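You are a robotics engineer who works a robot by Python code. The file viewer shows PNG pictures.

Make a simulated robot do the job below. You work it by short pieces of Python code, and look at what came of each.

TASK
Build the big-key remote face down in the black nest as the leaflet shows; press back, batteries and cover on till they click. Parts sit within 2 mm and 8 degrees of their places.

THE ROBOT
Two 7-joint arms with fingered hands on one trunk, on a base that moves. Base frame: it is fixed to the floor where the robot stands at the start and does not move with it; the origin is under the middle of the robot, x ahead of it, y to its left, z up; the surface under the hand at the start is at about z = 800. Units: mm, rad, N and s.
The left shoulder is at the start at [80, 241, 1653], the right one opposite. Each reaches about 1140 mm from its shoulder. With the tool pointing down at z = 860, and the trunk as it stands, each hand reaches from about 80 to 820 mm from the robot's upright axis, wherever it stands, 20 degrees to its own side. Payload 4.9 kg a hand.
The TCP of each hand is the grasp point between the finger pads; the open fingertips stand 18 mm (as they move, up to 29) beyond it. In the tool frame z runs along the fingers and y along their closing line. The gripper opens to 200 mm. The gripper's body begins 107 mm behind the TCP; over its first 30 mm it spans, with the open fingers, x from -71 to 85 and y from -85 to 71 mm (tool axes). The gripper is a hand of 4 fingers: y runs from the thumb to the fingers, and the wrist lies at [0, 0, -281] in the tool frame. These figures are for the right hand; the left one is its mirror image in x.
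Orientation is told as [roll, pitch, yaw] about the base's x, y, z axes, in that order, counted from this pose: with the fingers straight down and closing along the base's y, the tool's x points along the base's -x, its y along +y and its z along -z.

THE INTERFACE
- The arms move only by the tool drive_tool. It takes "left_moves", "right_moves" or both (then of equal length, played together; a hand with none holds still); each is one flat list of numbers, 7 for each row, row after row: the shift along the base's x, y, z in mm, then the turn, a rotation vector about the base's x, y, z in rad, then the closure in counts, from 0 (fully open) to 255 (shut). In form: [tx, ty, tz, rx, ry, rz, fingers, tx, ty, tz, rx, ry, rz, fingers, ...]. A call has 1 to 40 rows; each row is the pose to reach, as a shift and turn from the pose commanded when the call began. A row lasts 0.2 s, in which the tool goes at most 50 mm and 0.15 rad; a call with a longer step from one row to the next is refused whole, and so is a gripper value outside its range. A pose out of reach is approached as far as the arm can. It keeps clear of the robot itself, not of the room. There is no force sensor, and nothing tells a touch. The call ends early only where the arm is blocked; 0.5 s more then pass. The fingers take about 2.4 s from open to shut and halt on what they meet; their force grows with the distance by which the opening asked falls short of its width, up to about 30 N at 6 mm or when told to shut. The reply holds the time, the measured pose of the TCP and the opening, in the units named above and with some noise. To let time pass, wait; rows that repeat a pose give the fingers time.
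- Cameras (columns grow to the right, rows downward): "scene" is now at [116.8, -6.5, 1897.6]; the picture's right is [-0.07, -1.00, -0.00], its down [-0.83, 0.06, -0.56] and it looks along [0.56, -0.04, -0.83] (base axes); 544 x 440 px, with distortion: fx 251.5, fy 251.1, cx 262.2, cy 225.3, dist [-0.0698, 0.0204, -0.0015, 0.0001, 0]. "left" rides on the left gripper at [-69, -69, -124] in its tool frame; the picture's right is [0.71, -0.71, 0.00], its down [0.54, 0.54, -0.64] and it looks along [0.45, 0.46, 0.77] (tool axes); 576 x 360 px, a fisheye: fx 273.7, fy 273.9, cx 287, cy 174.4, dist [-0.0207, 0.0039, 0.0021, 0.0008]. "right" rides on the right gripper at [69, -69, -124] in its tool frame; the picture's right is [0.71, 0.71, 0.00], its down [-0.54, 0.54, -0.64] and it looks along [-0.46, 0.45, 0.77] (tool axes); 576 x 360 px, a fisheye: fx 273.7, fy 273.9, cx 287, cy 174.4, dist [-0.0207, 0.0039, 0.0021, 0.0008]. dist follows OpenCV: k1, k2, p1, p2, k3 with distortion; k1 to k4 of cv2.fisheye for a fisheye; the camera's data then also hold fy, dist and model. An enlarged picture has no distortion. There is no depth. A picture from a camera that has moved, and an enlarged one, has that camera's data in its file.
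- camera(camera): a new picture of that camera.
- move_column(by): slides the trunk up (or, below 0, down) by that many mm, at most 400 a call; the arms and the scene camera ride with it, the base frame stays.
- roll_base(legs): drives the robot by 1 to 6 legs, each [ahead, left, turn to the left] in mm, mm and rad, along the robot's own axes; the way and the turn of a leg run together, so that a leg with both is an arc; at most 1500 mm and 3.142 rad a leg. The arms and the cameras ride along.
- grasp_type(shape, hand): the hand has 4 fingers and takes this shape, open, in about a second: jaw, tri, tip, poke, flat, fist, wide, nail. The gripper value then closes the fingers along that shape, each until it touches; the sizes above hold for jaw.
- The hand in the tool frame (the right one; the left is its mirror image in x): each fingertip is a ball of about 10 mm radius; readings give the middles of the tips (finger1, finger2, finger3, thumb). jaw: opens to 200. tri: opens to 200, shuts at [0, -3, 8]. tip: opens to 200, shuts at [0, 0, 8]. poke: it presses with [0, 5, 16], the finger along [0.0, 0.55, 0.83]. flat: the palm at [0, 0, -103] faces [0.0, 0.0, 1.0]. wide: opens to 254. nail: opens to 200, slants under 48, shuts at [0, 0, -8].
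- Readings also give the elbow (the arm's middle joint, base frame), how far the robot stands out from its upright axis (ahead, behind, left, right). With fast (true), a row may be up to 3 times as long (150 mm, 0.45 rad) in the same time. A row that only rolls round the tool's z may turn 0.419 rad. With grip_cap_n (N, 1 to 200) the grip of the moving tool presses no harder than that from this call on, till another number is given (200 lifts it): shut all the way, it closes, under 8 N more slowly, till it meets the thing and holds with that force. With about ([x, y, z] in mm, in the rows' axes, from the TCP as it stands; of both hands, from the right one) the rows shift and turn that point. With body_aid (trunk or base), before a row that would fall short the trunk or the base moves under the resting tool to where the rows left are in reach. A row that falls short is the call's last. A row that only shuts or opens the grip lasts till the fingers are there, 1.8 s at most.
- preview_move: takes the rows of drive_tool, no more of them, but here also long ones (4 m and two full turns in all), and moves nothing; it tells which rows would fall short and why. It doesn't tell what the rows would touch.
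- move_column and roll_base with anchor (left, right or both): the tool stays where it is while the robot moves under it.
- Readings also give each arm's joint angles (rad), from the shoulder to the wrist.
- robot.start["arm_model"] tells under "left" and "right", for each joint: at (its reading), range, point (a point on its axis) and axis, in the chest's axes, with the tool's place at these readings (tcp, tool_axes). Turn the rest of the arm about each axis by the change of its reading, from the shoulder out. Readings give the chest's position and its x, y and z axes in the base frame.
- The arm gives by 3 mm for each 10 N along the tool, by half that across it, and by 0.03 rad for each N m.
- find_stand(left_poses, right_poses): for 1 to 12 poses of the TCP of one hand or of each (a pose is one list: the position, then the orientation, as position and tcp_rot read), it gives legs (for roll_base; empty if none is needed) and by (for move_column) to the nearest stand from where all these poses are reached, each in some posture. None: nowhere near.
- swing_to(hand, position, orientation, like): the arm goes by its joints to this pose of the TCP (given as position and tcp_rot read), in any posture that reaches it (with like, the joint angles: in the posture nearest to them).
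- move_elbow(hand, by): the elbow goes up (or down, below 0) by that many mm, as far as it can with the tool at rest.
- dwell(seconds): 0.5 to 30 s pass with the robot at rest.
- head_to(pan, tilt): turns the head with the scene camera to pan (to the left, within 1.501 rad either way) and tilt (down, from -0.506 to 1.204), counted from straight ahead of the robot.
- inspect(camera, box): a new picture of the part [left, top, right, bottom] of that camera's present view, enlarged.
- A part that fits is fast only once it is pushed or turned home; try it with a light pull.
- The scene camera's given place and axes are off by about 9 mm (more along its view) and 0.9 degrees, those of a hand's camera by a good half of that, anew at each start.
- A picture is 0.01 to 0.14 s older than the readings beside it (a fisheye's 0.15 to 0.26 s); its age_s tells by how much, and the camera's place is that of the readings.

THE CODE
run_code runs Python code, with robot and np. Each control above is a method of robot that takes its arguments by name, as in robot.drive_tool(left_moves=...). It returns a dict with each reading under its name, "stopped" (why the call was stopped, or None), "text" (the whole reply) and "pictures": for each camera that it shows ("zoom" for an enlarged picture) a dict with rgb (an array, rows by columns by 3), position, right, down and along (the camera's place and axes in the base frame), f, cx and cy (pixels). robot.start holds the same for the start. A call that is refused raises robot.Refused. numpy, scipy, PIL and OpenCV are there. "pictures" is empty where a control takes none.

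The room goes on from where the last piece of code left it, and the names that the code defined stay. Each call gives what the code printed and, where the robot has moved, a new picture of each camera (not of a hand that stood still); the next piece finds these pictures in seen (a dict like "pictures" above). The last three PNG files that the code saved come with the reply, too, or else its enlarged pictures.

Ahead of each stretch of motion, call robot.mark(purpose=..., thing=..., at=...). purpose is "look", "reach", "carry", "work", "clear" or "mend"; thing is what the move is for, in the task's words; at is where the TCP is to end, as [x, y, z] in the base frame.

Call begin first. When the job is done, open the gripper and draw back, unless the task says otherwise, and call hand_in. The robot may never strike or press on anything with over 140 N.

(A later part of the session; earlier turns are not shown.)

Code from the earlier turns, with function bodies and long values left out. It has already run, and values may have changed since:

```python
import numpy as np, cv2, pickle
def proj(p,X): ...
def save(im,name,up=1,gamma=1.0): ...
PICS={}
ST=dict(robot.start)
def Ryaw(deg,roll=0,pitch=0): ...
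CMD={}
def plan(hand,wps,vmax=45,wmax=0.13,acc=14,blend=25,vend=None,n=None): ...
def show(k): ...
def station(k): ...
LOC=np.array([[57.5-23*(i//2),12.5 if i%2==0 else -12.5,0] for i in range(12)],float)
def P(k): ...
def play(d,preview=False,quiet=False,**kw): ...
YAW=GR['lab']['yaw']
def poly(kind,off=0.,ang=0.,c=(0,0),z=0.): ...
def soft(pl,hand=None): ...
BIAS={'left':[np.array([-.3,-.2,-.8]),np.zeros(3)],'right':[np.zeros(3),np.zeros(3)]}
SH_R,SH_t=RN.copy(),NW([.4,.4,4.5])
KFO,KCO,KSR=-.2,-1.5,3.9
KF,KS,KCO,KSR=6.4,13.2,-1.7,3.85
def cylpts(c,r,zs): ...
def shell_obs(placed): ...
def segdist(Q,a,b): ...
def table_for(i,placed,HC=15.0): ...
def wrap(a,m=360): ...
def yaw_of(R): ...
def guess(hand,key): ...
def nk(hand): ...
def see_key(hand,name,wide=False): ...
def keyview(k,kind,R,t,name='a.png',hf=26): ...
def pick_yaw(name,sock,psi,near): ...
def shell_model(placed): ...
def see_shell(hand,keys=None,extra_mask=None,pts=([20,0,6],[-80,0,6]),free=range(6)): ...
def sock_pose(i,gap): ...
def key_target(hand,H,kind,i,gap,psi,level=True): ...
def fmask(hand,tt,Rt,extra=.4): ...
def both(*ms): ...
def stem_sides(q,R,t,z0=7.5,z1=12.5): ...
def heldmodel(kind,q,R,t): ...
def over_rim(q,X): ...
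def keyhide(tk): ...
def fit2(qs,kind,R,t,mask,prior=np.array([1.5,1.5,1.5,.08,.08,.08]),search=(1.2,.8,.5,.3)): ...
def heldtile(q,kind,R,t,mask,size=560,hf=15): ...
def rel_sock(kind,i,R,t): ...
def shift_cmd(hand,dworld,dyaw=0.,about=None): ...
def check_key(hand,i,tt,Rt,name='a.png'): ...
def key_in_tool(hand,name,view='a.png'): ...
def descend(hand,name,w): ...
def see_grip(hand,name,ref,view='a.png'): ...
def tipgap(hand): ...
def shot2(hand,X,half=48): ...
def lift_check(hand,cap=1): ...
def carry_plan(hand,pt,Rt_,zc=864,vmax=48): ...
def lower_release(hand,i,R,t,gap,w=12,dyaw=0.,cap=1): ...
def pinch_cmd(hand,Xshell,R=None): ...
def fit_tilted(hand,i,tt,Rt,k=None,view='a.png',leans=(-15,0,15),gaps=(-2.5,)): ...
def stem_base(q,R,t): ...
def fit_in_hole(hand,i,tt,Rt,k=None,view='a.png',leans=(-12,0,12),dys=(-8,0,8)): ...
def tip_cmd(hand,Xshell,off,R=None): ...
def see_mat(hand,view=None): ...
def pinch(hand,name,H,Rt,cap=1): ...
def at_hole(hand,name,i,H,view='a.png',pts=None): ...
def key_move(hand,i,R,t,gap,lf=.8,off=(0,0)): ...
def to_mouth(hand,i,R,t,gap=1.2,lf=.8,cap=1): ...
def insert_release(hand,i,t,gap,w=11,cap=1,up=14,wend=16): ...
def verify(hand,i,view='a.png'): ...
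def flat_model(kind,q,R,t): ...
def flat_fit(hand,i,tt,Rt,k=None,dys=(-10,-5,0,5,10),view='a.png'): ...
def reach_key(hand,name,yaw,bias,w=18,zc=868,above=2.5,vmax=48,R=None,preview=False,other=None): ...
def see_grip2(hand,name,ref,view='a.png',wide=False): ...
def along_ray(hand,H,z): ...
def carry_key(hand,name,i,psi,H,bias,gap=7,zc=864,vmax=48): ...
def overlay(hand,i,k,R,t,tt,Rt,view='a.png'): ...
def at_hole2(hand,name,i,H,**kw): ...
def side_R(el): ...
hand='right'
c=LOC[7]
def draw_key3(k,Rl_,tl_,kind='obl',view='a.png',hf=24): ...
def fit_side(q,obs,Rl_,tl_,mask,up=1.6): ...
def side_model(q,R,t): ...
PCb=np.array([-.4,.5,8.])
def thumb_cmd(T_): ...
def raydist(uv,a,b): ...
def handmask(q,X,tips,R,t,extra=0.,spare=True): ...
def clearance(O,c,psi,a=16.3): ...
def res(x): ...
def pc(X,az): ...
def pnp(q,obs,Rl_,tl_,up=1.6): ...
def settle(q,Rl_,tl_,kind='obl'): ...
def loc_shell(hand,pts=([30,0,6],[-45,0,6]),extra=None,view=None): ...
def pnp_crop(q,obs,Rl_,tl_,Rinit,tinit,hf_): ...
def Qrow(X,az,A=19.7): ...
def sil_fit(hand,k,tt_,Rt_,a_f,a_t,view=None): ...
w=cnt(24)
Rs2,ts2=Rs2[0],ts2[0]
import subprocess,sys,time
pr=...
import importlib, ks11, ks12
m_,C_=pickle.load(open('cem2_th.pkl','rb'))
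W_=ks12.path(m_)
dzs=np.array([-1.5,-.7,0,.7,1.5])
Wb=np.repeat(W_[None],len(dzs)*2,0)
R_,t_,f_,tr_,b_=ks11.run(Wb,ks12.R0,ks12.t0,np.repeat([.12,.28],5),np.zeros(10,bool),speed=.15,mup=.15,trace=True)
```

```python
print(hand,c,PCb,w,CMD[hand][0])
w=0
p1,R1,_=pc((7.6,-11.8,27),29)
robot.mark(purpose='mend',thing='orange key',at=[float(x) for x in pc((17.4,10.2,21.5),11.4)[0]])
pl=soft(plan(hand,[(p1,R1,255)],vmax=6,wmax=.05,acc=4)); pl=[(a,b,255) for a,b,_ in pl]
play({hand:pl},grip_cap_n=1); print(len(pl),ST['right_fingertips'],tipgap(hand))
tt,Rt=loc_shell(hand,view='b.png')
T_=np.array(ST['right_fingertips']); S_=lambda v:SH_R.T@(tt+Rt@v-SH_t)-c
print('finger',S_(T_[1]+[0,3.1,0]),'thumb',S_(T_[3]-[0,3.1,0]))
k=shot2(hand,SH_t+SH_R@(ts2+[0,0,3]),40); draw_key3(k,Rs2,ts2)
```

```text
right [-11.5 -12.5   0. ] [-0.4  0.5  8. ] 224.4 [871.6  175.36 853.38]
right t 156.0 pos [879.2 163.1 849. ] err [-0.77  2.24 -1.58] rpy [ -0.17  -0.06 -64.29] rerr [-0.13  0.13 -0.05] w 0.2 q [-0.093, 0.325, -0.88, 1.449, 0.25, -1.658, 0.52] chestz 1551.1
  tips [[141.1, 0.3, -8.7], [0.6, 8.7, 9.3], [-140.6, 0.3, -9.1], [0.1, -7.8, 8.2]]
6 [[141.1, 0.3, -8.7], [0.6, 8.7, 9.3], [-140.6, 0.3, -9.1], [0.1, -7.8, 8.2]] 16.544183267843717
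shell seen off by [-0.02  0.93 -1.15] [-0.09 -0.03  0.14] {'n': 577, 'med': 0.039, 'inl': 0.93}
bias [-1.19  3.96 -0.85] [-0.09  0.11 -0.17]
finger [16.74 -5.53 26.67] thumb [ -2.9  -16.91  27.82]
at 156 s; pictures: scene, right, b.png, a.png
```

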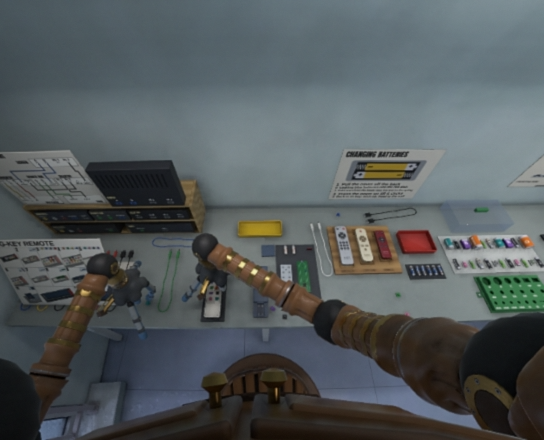

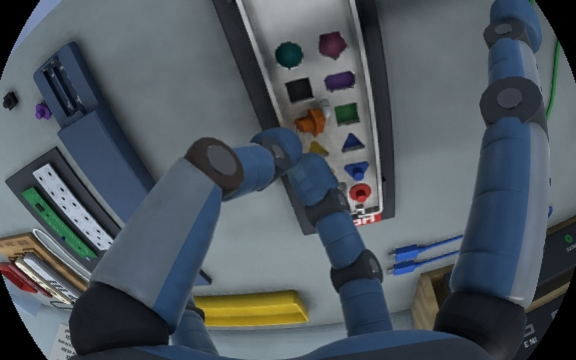

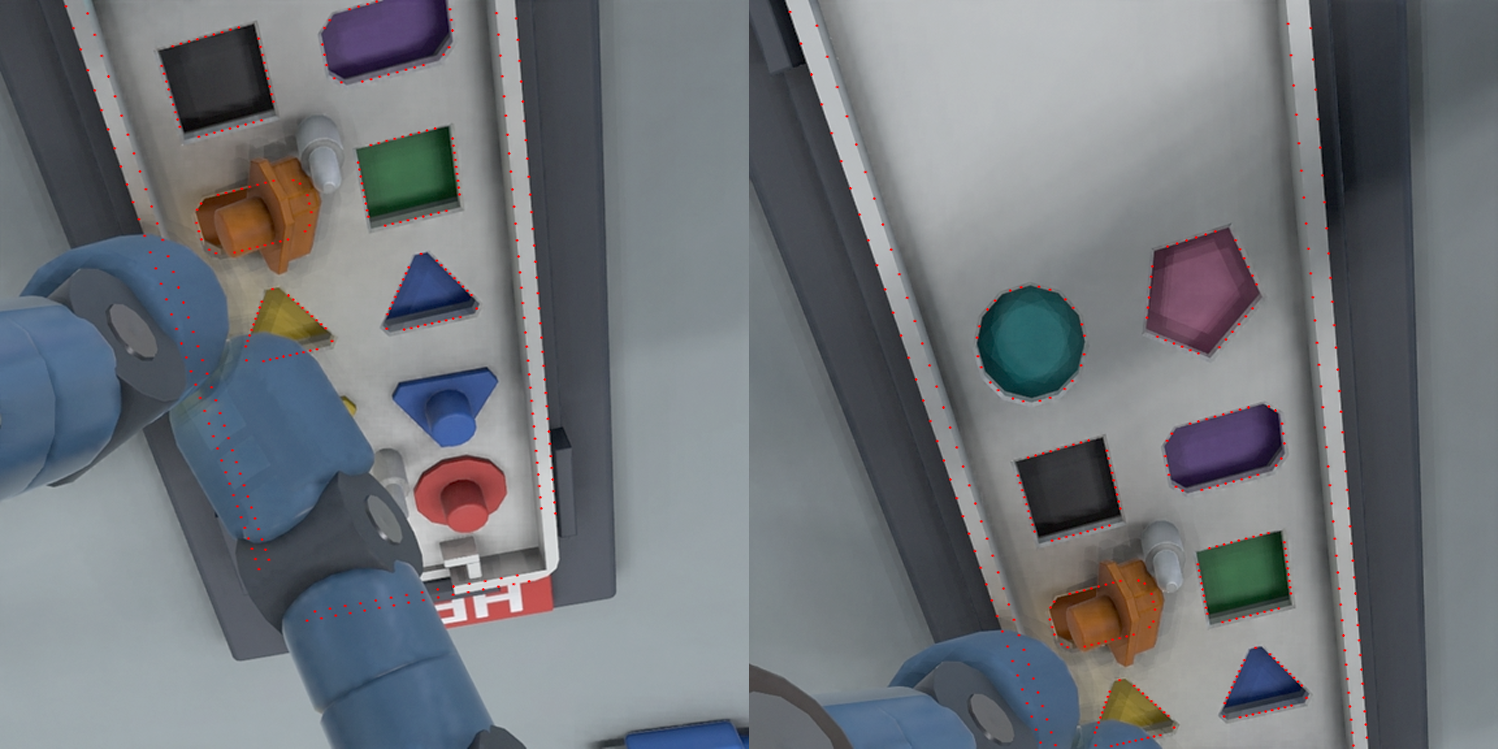

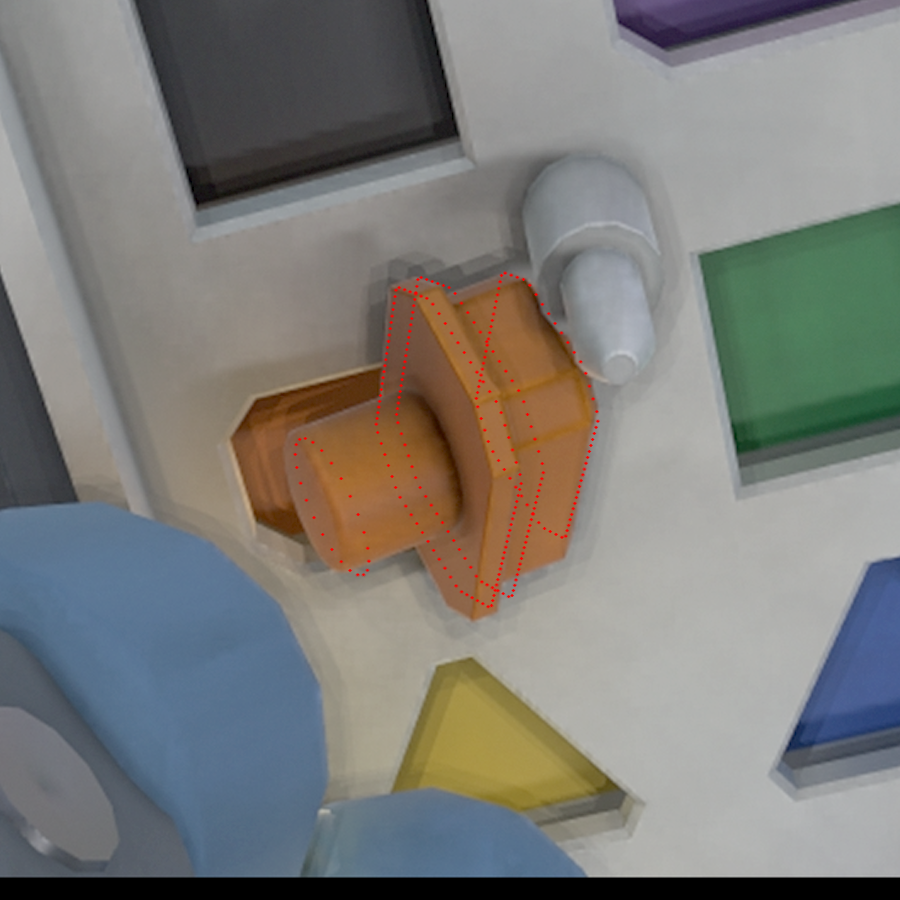

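```python
THO=np.array([.1,-10.9,8.2])
def thc(X,az): R_=Ryaw(az-90+np.degrees(YAW)); return tip_cmd(hand,c+np.array(X),THO,R_),R_,255
def where():
    tt,Rt=loc_shell(hand); T_=np.array(ST[hand+'_fingertips']); S_=lambda v:SH_R.T@(tt+Rt@v-SH_t)-c
    print('finger',S_(T_[1]+[0,3.1,0]),'thumb',S_(T_[3]-[0,3.1,0]),T_[1],T_[3]); return tt,Rt
pl=soft(plan(hand,[thc((-3.6,-17,23.3),27),thc((-2.8,-13.8,22.2),23)],vmax=3,wmax=.03,acc=3,blend=2))
play({hand:pl},grip_cap_n=1,quiet=True); print(len(pl)); tt,Rt=where()
k=shot2(hand,SH_t+SH_R@(ts2+[0,0,3]),40); draw_key3(k,Rs2,ts2)
```

```text
7
shell seen off by [0.11 0.93 0.12] [-0.22 -0.07  0.04] {'n': 554, 'med': 0.037, 'inl': 0.94}
bias [-1.76  3.4  -1.72] [0.05 0.19 0.17]
finger [17.31 -5.03 20.19] thumb [ -3.35 -14.42  21.36] [0.6 8.7 9.3] [ 0.1 -7.8  8.2]
at 158 s; pictures: scene, right, a.png
```

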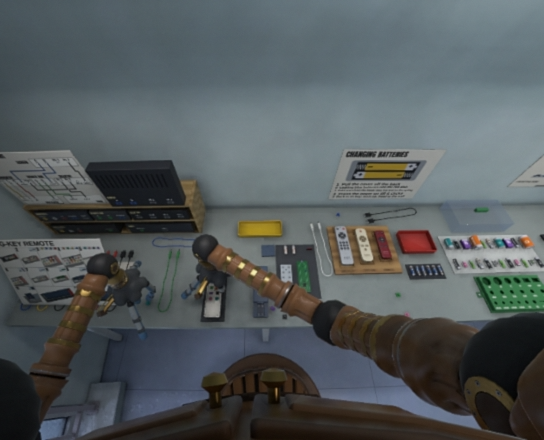

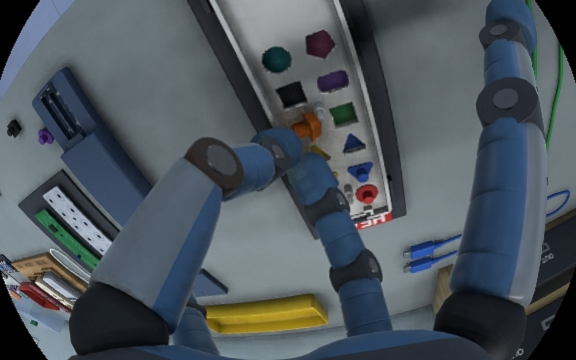

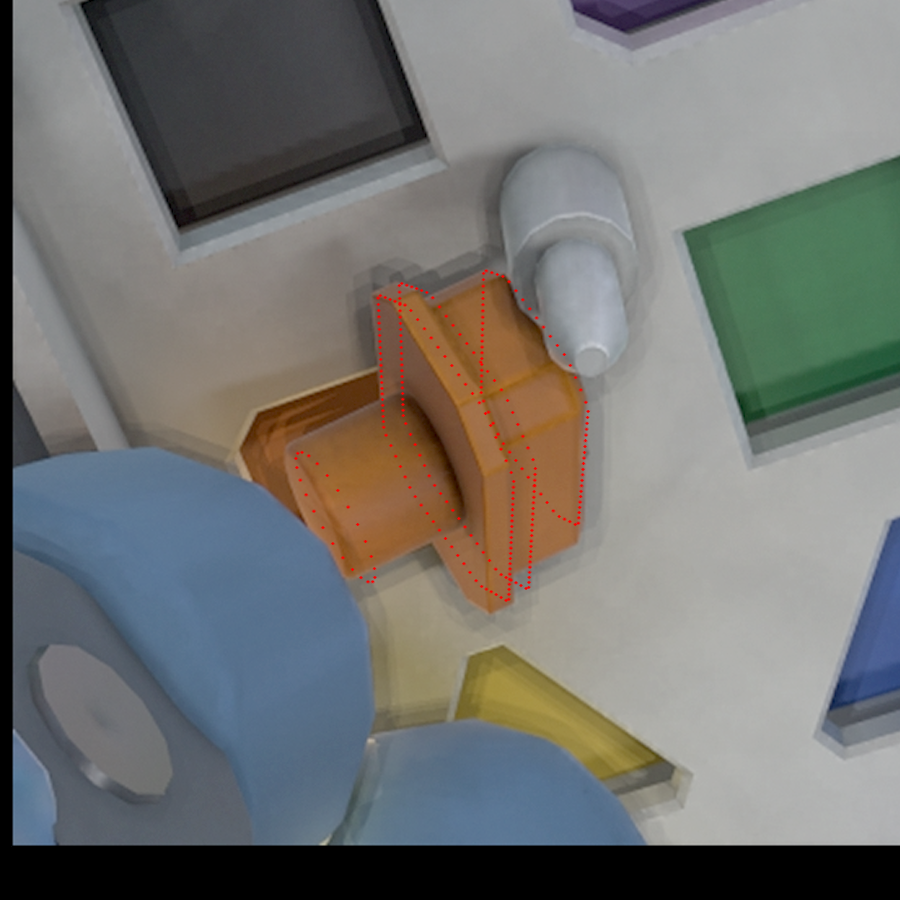

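```python
BIAS[hand][0]=np.array([-1.8,3.4,-1.5])
pl=soft(plan(hand,[thc((-.5,-6.2,22.2),14),thc((1.2,-1.5,22.0),12.5)],vmax=2.2,wmax=.03,acc=2,blend=2))
play({hand:pl},grip_cap_n=1,quiet=True); print(len(pl)); tt,Rt=where()
k=shot2(hand,SH_t+SH_R@(ts2+[0,0,3]),40); save(PICS[k]['rgb'],'a.png',up=1.6,gamma=.7)
```

```text
10
shell seen off by [ 1.28 -0.92 -0.56] [-0.63 -0.37  0.5 ] {'n': 335, 'med': 0.084, 'inl': 0.68}
bias [-2.77  5.4  -1.67] [ 0.23  0.55 -0.51]
finger [21.6   4.84 21.83] thumb [ 0.5   0.76 22.62] [-0.2  8.   8.1] [ 0.2 -7.3  7.5]
at 161 s; pictures: scene, right, a.png
```

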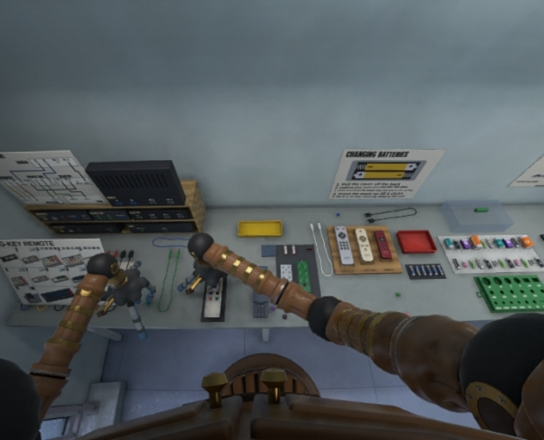

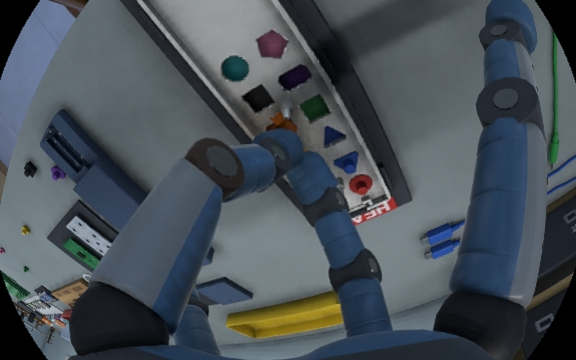

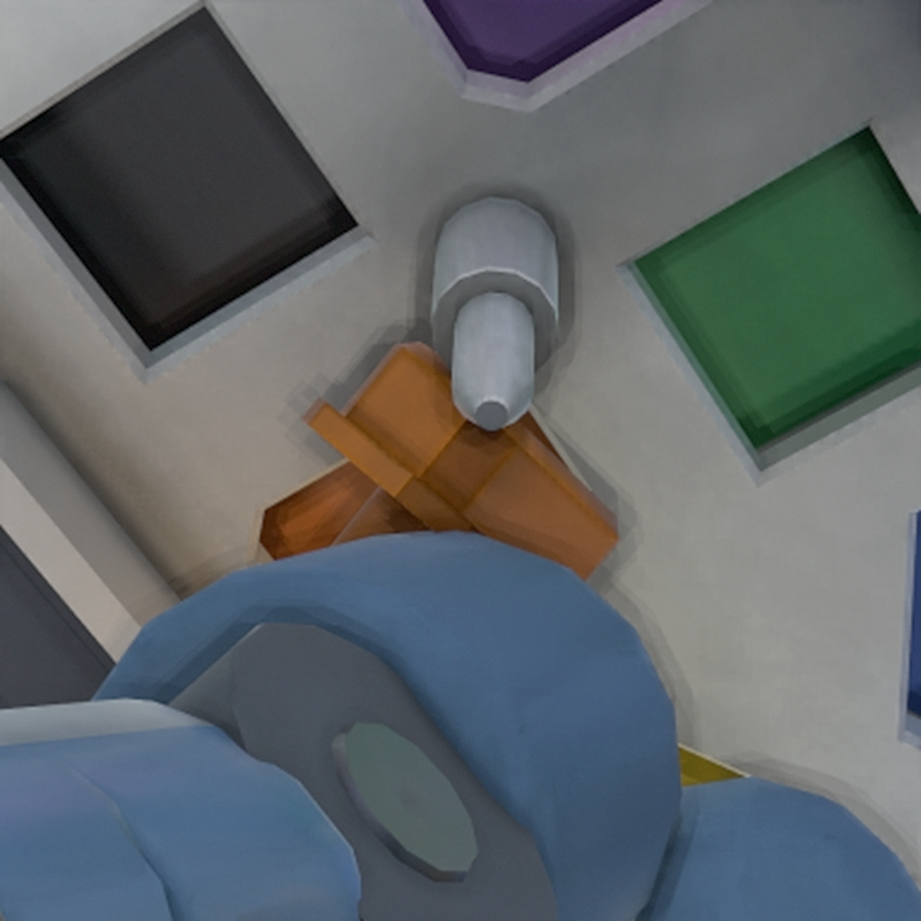

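```python
tt,Rt=loc_shell(hand,view='b.png')
T_=np.array(ST[hand+'_fingertips']); S_=lambda v:SH_R.T@(tt+Rt@v-SH_t)-c
print('finger',S_(T_[1]+[0,3.1,0]),'thumb',S_(T_[3]-[0,3.1,0])); show(hand)
k=shot2(hand,SH_t+SH_R@(ts2+[0,0,3]),40); draw_key3(k,Rs2,ts2)
print(np.round(poly('obl',KFO),2),KFO,KCO)
```

```text
shell seen off by [-1.44  1.38 -0.71] [-0.13 -0.16  0.06] {'n': 490, 'med': 0.041, 'inl': 0.96}
bias [-0.96  5.1  -1.55] [-0.26  0.34 -0.07]
finger [23.45  4.66 21.97] thumb [ 2.37  0.43 22.71]
right t 159.8 pos [886.3 176.4 842.7] err [-0.13  2.79 -2.74] rpy [ -0.23  -0.4  -80.79] rerr [-0.43  0.16 -0.05] w 0.2 q [-0.173, 0.351, -0.813, 1.386, 0.253, -1.635, 0.81] chestz 1551.1
[[  6.35   7.11   0.  ]
 [  3.46  10.     0.  ]
 [ -3.46  10.     0.  ]
 [ -6.35   7.11   0.  ]
 [ -6.35  -7.11   0.  ]
 [ -3.46 -10.     0.  ]
 [  3.46 -10.     0.  ]
 [  6.35  -7.11   0.  ]] -0.2 -1.7
at 161 s; pictures: b.png, a.png
```

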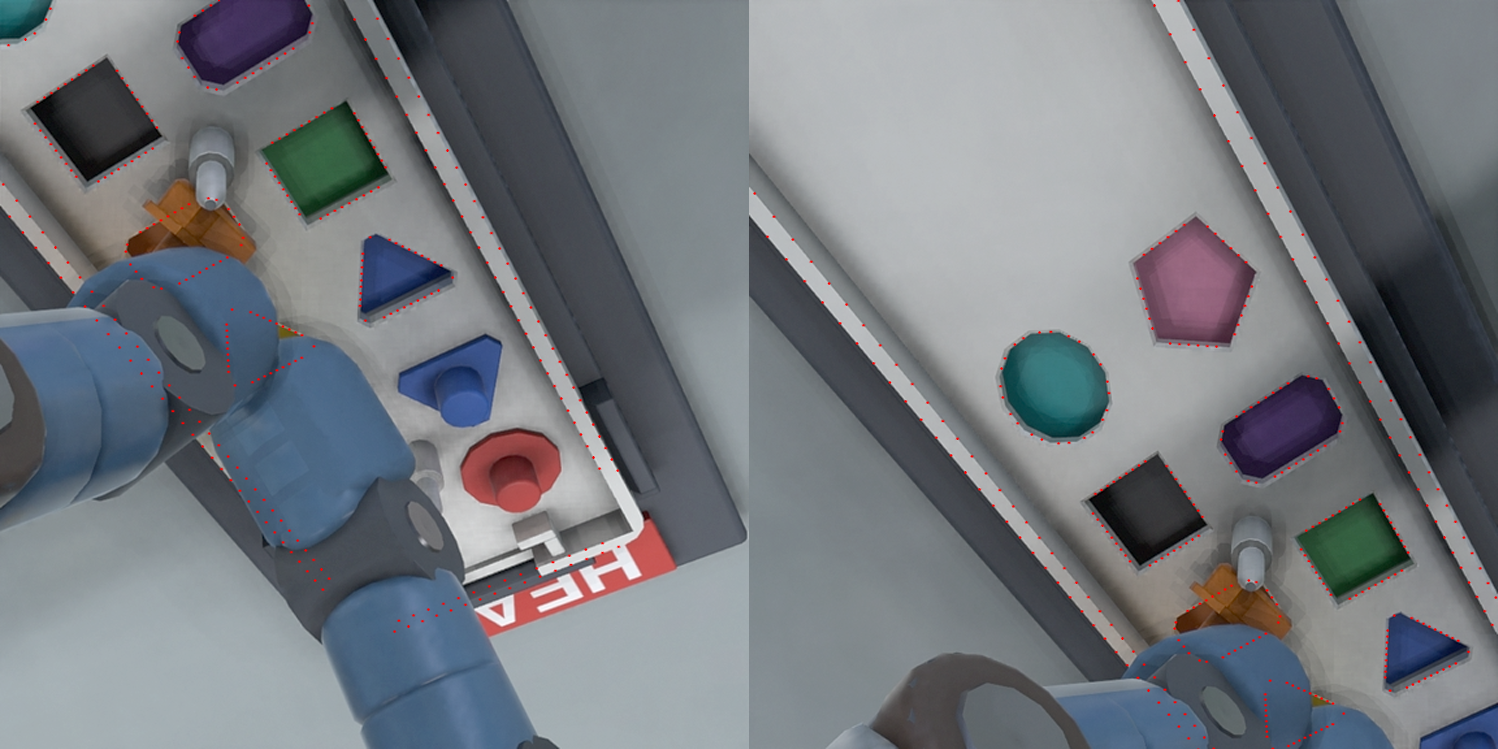

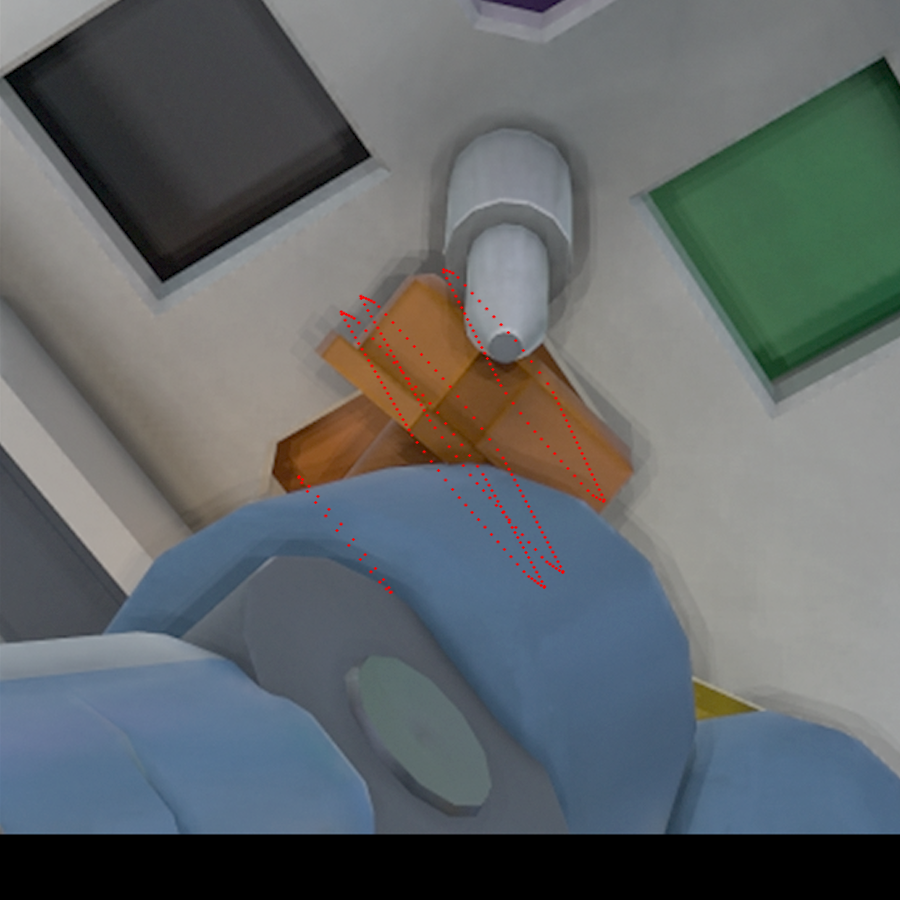

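```python
q=P(k)
obs=[((4.85,-6.5,.8),(617,532)),((4.85,6.5,.8),(505,432)),((2.84,8.5,.8),(465,418)),((-2.84,8.5,.8),(408,345)),((4.85,6.5,5),(462,512)),((2.84,8.5,5),(417,472)),((-2.84,8.5,5),(345,412)),((-3.46,10,5),(322,402)),((-3.46,10,6.3),(308,417)),((3.46,10,6.3),(397,493))]
Rs3,ts3=pnp(q,obs,Rs2,ts2); print(np.round(ts3-LOC[7],1),np.round(Rs3.T,2))
draw_key3(k,Rs3,ts3)
import ksim
S=ksim.Sim('obl',[Rs3],[ts3],.3); X=S.P@Rs3.T+S.x[0]; print('min env',S.env(X)[0].min())
Tc=S_(T_[3]-[0,3.1,0])+c; d=np.linalg.norm(X-Tc,axis=1); print('thumb dist',d.min(),X[d.argmin()]-c,S.P[d.argmin()]+S.com)
```

```text
[  0.  -2.   6.  12.   3. -10. -10.   5.  -3.  -3.  -1.   2.   2.   3.   3.  -5.   2.   1.  -4.  -2.]
[-5.3  9.2  5. ] [[ 0.51  0.44  0.74]
 [-0.82  0.01  0.57]
 [ 0.25 -0.9   0.37]]
min env -1.0773568829520856
thumb dist 10.245033224422647 [-0.96 -1.02 13.13] [ 3.69  0.99 13.2 ]
at 161 s; pictures: a.png
```

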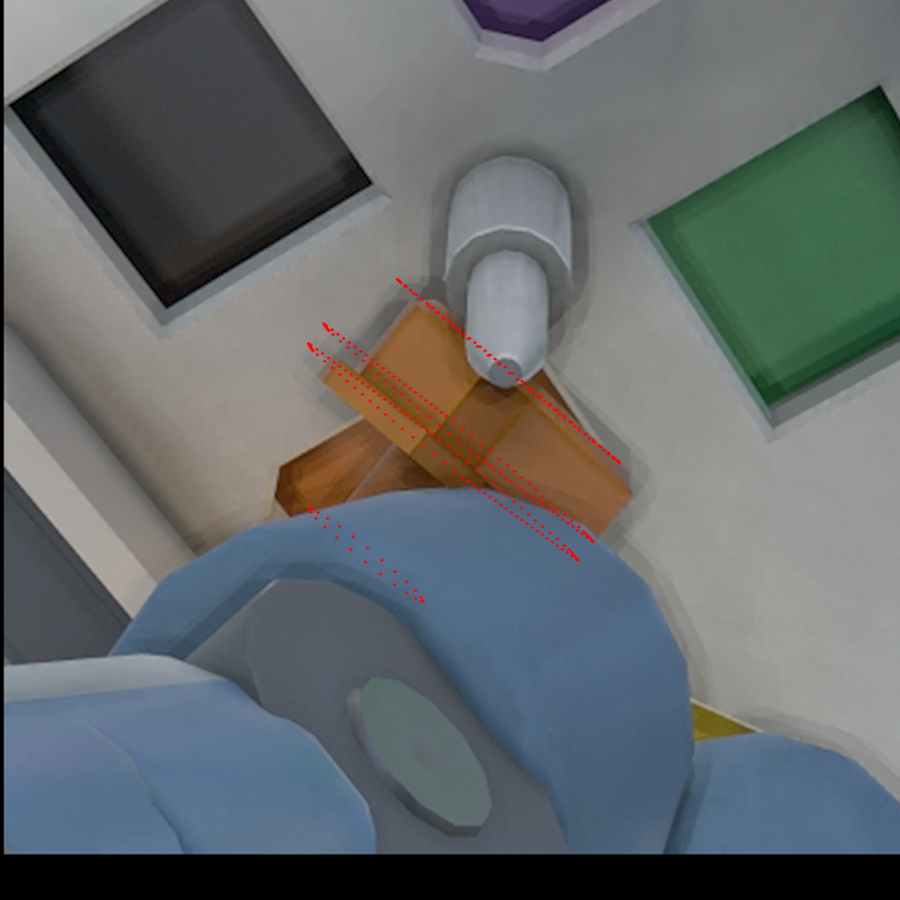

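```python
k_='r%d'%(int(k[1:])-3); print(station(k_)==station(k)); q=P(k_)
Rs3,ts3=pnp(q,obs,Rs2,ts2); print(np.round(ts3-LOC[7],1),np.round(Rs3.T,2))
def snap(q,Rl_,tl_):
    ray_=SH_R.T@(SH_t+SH_R@tl_-q['position']); ray_/=-ray_[2]; ds=np.arange(-5,9,.1); S=ksim.Sim('obl',[Rl_]*len(ds),[tl_+ray_*d_ for d_ in ds],.5)
    X=S.P@S.R.transpose(0,2,1)+S.x[:,None]; dm=np.array([S.env(x_)[0].min() for x_ in X]); print(np.round(dm[::10],1)); j=np.argmax(dm<-.1); return tl_+ray_*ds[j]
ts3b=snap(q,Rs3,ts3); print(ts3b-LOC[7])
draw_key3(k_,Rs3,ts3)
for t__ in (ts3,ts3b):
    S=ksim.Sim('obl',[Rs3],[t__],.3); X=S.P@Rs3.T+S.x[0]; print('min env',S.env(X)[0].min())
    Tc=S_(T_[3]-[0,3.1,0])+c; d=np.linalg.norm(X-Tc,axis=1); print('thumb dist',d.min(),X[d.argmin()]-c,S.P[d.argmin()]+S.com)
```

```text
True
[  0.  -2.   6.  12.   3. -10. -10.   5.  -3.  -3.  -1.   2.   2.   3.   3.  -5.   2.   1.  -4.  -2.]
[-3.9  9.   5.3] [[ 0.5   0.44  0.74]
 [-0.83  0.01  0.56]
 [ 0.24 -0.9   0.37]]
[ 0.7  1.   0.6  0.3  0.1 -0.2 -0.9 -1.1 -1.1 -1.1 -2.1 -3.1 -4.1 -5.1]
[-4.07  9.13  5.7 ]
min env -0.20340332382777593
thumb dist 9.537721164480208 [-0.59 -1.3  13.81] [ 3.42  1.97 13.2 ]
min env -0.10524192395105202
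thumb dist 9.2037827514307 [-0.77 -1.19 14.21] [ 3.42  1.97 13.2 ]
at 161 s; pictures: a.png
```

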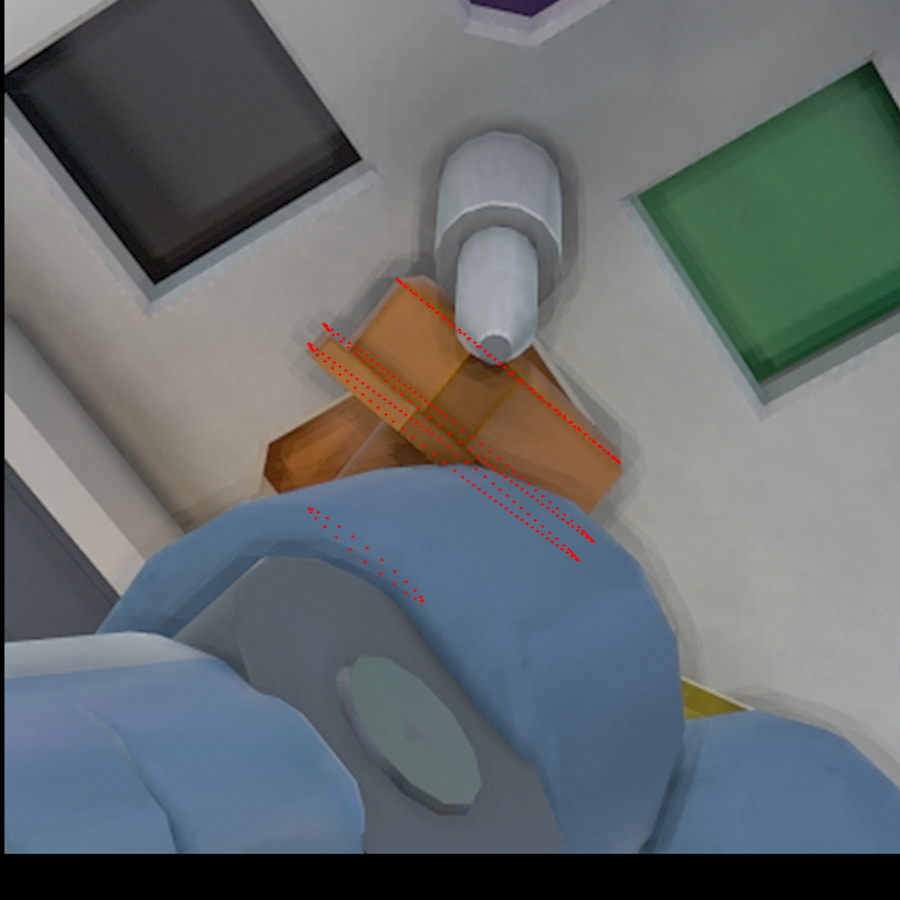

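```python
p=robot.camera(camera='left')['pictures']['left']; save(p['rgb'],'b.png',up=1.6,gamma=.7); X_=SH_t+SH_R@(ts3+[0,0,6]); print(proj(p,X_),p['position'],X_)
u,v=proj(p,X_)[0]
if 0<u<576 and 0<v<360:
    kl=shot2('left',X_,30); save(PICS[kl]['rgb'],'a.png',up=1.6,gamma=.7)
```

```text
[[119.55 256.61]] [745.6 507.4 977.8] [869.37 186.14 825.04]
at 161 s; pictures: b.png, a.png
```

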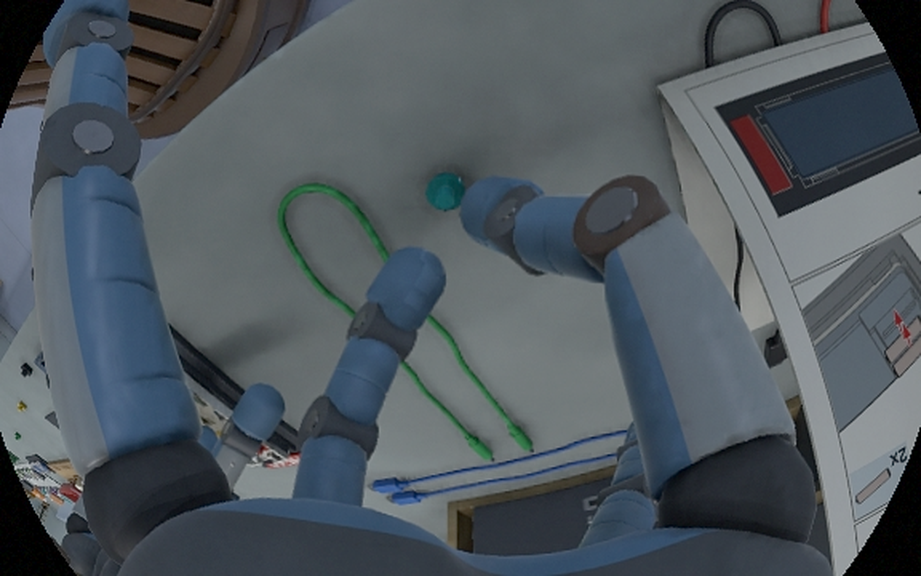

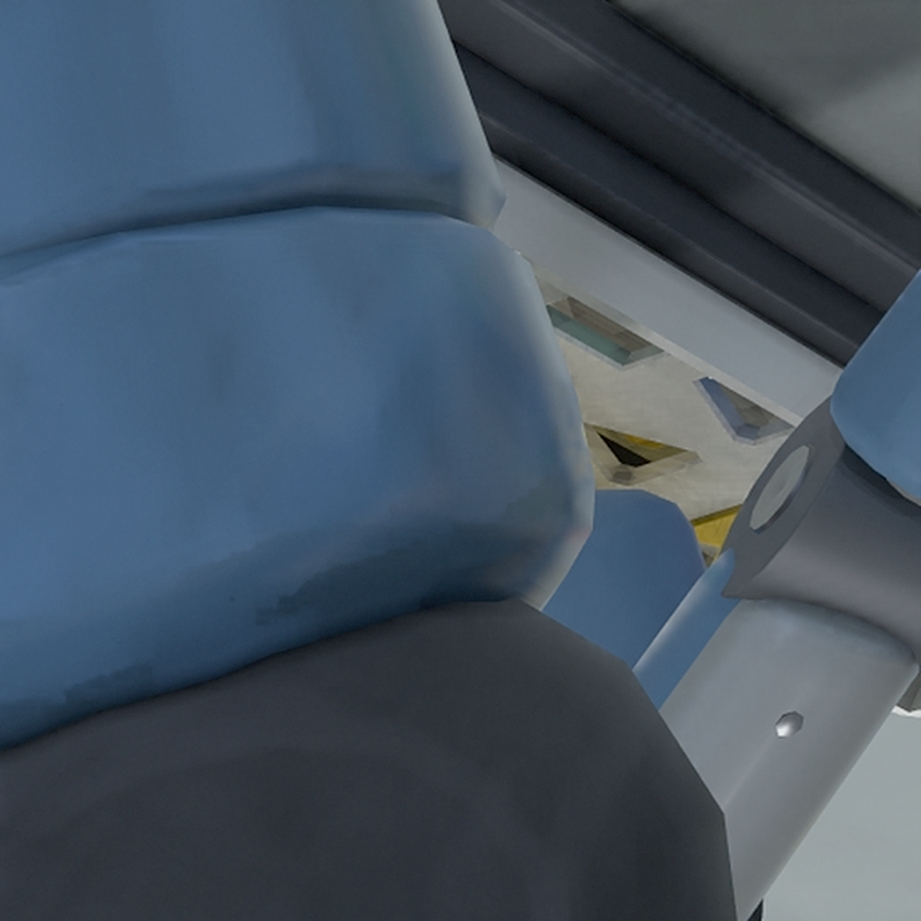

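```python
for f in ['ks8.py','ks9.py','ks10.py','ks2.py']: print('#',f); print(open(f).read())
for f in ['k0.pkl','k1.pkl','k2.pkl']:
    d=pickle.load(open(f,'rb')); print(f,[np.round(x,2) if hasattr(x,'shape') and np.size(x)<60 else type(x) for x in d])
```

```text
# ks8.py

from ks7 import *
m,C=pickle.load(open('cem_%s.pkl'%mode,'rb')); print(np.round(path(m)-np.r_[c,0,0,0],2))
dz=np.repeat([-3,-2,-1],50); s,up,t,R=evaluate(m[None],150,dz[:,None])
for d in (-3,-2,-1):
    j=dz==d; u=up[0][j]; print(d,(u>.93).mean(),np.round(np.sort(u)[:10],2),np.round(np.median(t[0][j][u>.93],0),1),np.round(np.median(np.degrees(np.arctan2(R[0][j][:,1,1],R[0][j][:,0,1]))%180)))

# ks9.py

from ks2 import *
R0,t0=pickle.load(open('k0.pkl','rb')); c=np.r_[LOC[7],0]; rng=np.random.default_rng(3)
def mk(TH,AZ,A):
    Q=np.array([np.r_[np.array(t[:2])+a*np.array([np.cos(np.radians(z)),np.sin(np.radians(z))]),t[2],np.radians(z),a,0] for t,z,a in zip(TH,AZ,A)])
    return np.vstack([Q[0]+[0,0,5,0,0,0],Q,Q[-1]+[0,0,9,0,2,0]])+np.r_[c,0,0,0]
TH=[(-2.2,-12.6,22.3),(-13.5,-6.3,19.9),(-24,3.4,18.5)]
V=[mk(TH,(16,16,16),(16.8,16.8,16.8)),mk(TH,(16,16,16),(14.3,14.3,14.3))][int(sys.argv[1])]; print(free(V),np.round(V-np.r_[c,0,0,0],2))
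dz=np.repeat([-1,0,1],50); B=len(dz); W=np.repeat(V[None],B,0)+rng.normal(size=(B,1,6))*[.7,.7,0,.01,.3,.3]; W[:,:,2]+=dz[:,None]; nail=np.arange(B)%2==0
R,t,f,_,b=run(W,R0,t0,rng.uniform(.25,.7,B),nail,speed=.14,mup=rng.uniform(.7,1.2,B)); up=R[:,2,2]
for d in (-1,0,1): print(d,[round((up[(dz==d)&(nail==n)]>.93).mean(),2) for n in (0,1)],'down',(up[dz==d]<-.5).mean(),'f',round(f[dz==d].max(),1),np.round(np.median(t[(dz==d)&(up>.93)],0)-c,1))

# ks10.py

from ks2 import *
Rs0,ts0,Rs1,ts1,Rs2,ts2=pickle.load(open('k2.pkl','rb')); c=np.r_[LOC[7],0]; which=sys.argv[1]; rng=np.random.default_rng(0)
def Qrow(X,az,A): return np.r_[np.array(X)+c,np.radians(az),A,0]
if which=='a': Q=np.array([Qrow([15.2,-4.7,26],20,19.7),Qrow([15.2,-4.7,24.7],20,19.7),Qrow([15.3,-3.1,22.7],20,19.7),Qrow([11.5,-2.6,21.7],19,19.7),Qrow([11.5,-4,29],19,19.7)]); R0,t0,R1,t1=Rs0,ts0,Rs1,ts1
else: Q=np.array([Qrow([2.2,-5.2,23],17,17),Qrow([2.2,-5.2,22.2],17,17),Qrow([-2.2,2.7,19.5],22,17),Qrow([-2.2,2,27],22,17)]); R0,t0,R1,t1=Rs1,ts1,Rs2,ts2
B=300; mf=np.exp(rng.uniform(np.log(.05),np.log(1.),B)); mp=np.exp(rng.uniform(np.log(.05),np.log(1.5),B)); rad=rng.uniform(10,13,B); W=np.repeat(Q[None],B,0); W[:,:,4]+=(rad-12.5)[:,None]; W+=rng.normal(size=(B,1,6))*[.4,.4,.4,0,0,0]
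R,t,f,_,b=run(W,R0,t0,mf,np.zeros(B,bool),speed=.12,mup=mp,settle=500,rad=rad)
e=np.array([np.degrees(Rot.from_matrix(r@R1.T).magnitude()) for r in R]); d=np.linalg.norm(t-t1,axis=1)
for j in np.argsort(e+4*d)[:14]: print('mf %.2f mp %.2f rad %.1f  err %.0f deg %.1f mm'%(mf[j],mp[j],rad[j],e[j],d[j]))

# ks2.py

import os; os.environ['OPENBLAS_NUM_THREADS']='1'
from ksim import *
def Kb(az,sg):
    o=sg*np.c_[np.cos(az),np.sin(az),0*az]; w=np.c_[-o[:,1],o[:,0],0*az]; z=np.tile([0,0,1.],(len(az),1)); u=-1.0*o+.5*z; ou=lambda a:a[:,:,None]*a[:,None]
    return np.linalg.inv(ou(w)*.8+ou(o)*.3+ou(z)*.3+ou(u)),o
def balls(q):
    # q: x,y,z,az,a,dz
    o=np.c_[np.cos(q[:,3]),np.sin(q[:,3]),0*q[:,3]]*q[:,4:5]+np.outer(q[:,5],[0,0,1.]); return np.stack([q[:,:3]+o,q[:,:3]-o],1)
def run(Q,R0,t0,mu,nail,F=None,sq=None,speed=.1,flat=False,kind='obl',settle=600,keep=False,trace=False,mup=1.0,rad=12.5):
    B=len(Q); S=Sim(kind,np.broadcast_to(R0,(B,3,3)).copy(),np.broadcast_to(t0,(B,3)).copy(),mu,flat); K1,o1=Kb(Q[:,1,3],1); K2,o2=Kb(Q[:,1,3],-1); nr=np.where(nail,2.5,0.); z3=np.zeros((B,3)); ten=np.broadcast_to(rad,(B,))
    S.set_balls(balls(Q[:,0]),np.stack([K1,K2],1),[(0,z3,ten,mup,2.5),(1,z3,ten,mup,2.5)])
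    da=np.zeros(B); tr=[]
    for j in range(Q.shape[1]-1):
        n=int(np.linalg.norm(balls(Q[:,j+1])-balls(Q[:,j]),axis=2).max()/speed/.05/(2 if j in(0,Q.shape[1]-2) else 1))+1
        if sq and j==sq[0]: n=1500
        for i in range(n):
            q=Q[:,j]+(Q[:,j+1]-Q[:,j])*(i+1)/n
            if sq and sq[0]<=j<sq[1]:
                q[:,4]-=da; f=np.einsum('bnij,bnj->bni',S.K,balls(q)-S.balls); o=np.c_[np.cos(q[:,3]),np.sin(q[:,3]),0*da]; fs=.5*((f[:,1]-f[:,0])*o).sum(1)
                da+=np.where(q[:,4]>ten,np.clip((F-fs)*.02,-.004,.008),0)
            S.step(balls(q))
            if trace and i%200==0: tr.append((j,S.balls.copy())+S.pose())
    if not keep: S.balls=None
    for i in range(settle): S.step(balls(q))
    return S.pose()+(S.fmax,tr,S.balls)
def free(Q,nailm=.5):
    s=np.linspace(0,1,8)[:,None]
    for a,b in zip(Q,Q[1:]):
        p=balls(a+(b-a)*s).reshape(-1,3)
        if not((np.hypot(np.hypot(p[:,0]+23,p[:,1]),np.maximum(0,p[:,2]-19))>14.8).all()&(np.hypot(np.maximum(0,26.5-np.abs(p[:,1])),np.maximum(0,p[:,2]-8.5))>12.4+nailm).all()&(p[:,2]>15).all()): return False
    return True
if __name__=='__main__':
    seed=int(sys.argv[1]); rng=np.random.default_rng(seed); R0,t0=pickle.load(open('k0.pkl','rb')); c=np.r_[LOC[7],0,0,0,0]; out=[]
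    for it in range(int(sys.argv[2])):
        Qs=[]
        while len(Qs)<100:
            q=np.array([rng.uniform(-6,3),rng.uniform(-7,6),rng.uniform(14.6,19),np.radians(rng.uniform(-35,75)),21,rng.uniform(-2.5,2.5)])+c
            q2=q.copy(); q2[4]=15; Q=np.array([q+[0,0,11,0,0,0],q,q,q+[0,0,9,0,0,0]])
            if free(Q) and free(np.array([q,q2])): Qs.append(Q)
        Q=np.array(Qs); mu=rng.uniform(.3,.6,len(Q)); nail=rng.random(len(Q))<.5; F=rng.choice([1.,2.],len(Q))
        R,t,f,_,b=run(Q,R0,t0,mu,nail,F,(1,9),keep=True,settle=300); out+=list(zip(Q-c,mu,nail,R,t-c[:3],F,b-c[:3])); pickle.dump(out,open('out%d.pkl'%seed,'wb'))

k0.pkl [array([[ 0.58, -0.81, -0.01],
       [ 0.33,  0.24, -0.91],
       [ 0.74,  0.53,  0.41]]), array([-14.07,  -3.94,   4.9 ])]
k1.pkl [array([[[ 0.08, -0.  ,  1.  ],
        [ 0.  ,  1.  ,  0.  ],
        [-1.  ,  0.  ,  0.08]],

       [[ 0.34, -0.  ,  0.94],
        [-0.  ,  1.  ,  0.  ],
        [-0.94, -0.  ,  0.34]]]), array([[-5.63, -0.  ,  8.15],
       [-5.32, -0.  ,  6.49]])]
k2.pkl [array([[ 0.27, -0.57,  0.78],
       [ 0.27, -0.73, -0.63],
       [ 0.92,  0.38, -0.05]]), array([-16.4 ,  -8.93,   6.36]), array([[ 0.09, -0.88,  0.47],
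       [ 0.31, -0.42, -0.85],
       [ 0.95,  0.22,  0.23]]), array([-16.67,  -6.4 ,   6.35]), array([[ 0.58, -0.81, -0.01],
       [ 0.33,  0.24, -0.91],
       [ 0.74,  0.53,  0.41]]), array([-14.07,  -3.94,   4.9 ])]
at 161 s; pictures: none, as the robot has not moved
```

```python
Rs0,ts0,Rs1,ts1,_,_=pickle.load(open('k2.pkl','rb')); pickle.dump((Rs0,ts0,Rs1,ts1,Rs2,ts2,Rs3,ts3),open('k3.pkl','wb'))
src='''
from ks11 import Kb,balls
from ksim import *
c=np.r_[LOC[7],0]
def run(Q,R0,t0,mf,rc,off,mc,mp,speed=.15,keep=False,settle=450,trace=False,rp=10.,kk=3.,zo=0.):
    # Q[...,4] = half distance of the tip READINGS
    B=len(Q); S=Sim('obl',np.broadcast_to(R0,(B,3,3)).copy(),np.broadcast_to(t0,(B,3)).copy(),mf); K1,o1=Kb(Q[:,1,3],1); K2,o2=Kb(Q[:,1,3],-1); z3=np.zeros((B,3)); bb=lambda v:np.broadcast_to(v,(B,)).astype(float); up=np.outer(bb(zo),[0,0,1.])
    S.set_balls(balls(Q[:,0]),np.stack([K1,K2],1),[(0,o1*bb(off)[:,None]+up,bb(rc),mc,kk),(1,o2*bb(off)[:,None]+up,bb(rc),mc,kk),(0,z3,bb(rp),mp,kk),(1,z3,bb(rp),mp,kk)]); tr=[]
    for j in range(Q.shape[1]-1):
        n=int(np.linalg.norm(balls(Q[:,j+1])-balls(Q[:,j]),axis=2).max()/speed/.05)+1
        for i in range(n):
            q=Q[:,j]+(Q[:,j+1]-Q[:,j])*(i+1)/n; S.step(balls(q))
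            if trace and i%200==0: tr.append((j,S.balls.copy())+S.pose())
    if not keep: S.balls=None
    for i in range(settle): S.step(balls(q))
    return S.pose()+(S.fmax,tr,S.balls)
def Qr(X,az,A): return np.r_[np.array(X)+c,np.radians(az),A,0]
def Qt(T,az,A): return Qr(np.array(T)+A*np.array([np.cos(np.radians(az)),np.sin(np.radians(az)),0]),az,A)
if __name__=='__main__':
    Rs0,ts0,Rs1,ts1,Rs2,ts2,Rs3,ts3=pickle.load(open('k3.pkl','rb')); rng=np.random.default_rng(int(sys.argv[1]))
    E=[(np.array([Qr([15.2,-4.7,26],20,16.6),Qr([15.2,-4.7,24.7],20,16.6),Qr([15.3,-3.1,22.7],20,16.6),Qr([11.5,-2.6,21.7],19,16.6),Qr([11.5,-4,27],19,16.6)]),Rs0,ts0,Rs1,ts1,False),
       (np.array([Qr([2.2,-5.2,24],17,13.9),Qr([2.2,-5.2,22.2],17,13.9),Qr([-2.2,2.7,19.5],22,13.9),Qr([-2.2,2,25],22,13.9)]),Rs1,ts1,Rs2,ts2,False),
       (np.array([Qt([-.5,-13.4,21.4],23,8.2),Qt([-.5,-13.2,21.4],23,8.2),Qt([3.1,-4.5,22.4],14,8),Qt([5.4,1.1,22.5],12.5,7.7)]),Rs2,ts2,Rs3,ts3,True)]
    B=400; mf=np.exp(rng.uniform(np.log(.08),np.log(1.2),B)); mc=np.exp(rng.uniform(np.log(.08),np.log(1.5),B)); mp=rng.uniform(.6,1.5,B); rc=rng.uniform(9,13,B); off=np.clip(rc-10,0,9)+rng.uniform(0,1.2,B); zo=rng.uniform(0,2.5,B); out=[]
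    for Q,R0,t0,R1,t1,keep in E:
        W=np.repeat(Q[None],B,0)+rng.normal(size=(B,1,6))*[.4,.4,.4,0,0,0]
        R,t,f,_,b=run(W,R0,t0,mf,rc,off,mc,mp,keep=keep,zo=zo)
        out+=[np.array([np.degrees(Rot.from_matrix(r@R1.T).magnitude()) for r in R]),np.linalg.norm(t-t1,axis=1),R[:,2,2]]
    pickle.dump(np.c_[mf,mc,mp,rc,off,zo,np.array(out).T],open('fit%s.pkl'%sys.argv[1],'wb'))
'''
open('ks14.py','w').write(src)
pr=[subprocess.Popen([sys.executable,'ks14.py',str(j)],stdout=open('log%d.txt'%j,'w'),stderr=subprocess.STDOUT) for j in range(2)]
t0_=time.time()
while any(p_.poll() is None for p_ in pr) and time.time()-t0_<280: time.sleep(3)
print(open('log0.txt').read(),[p_.poll() for p_ in pr],time.time()-t0_)
```

```text
[0, 0] 189.02160906791687
at 161 s; pictures: none, as the robot has not moved
```

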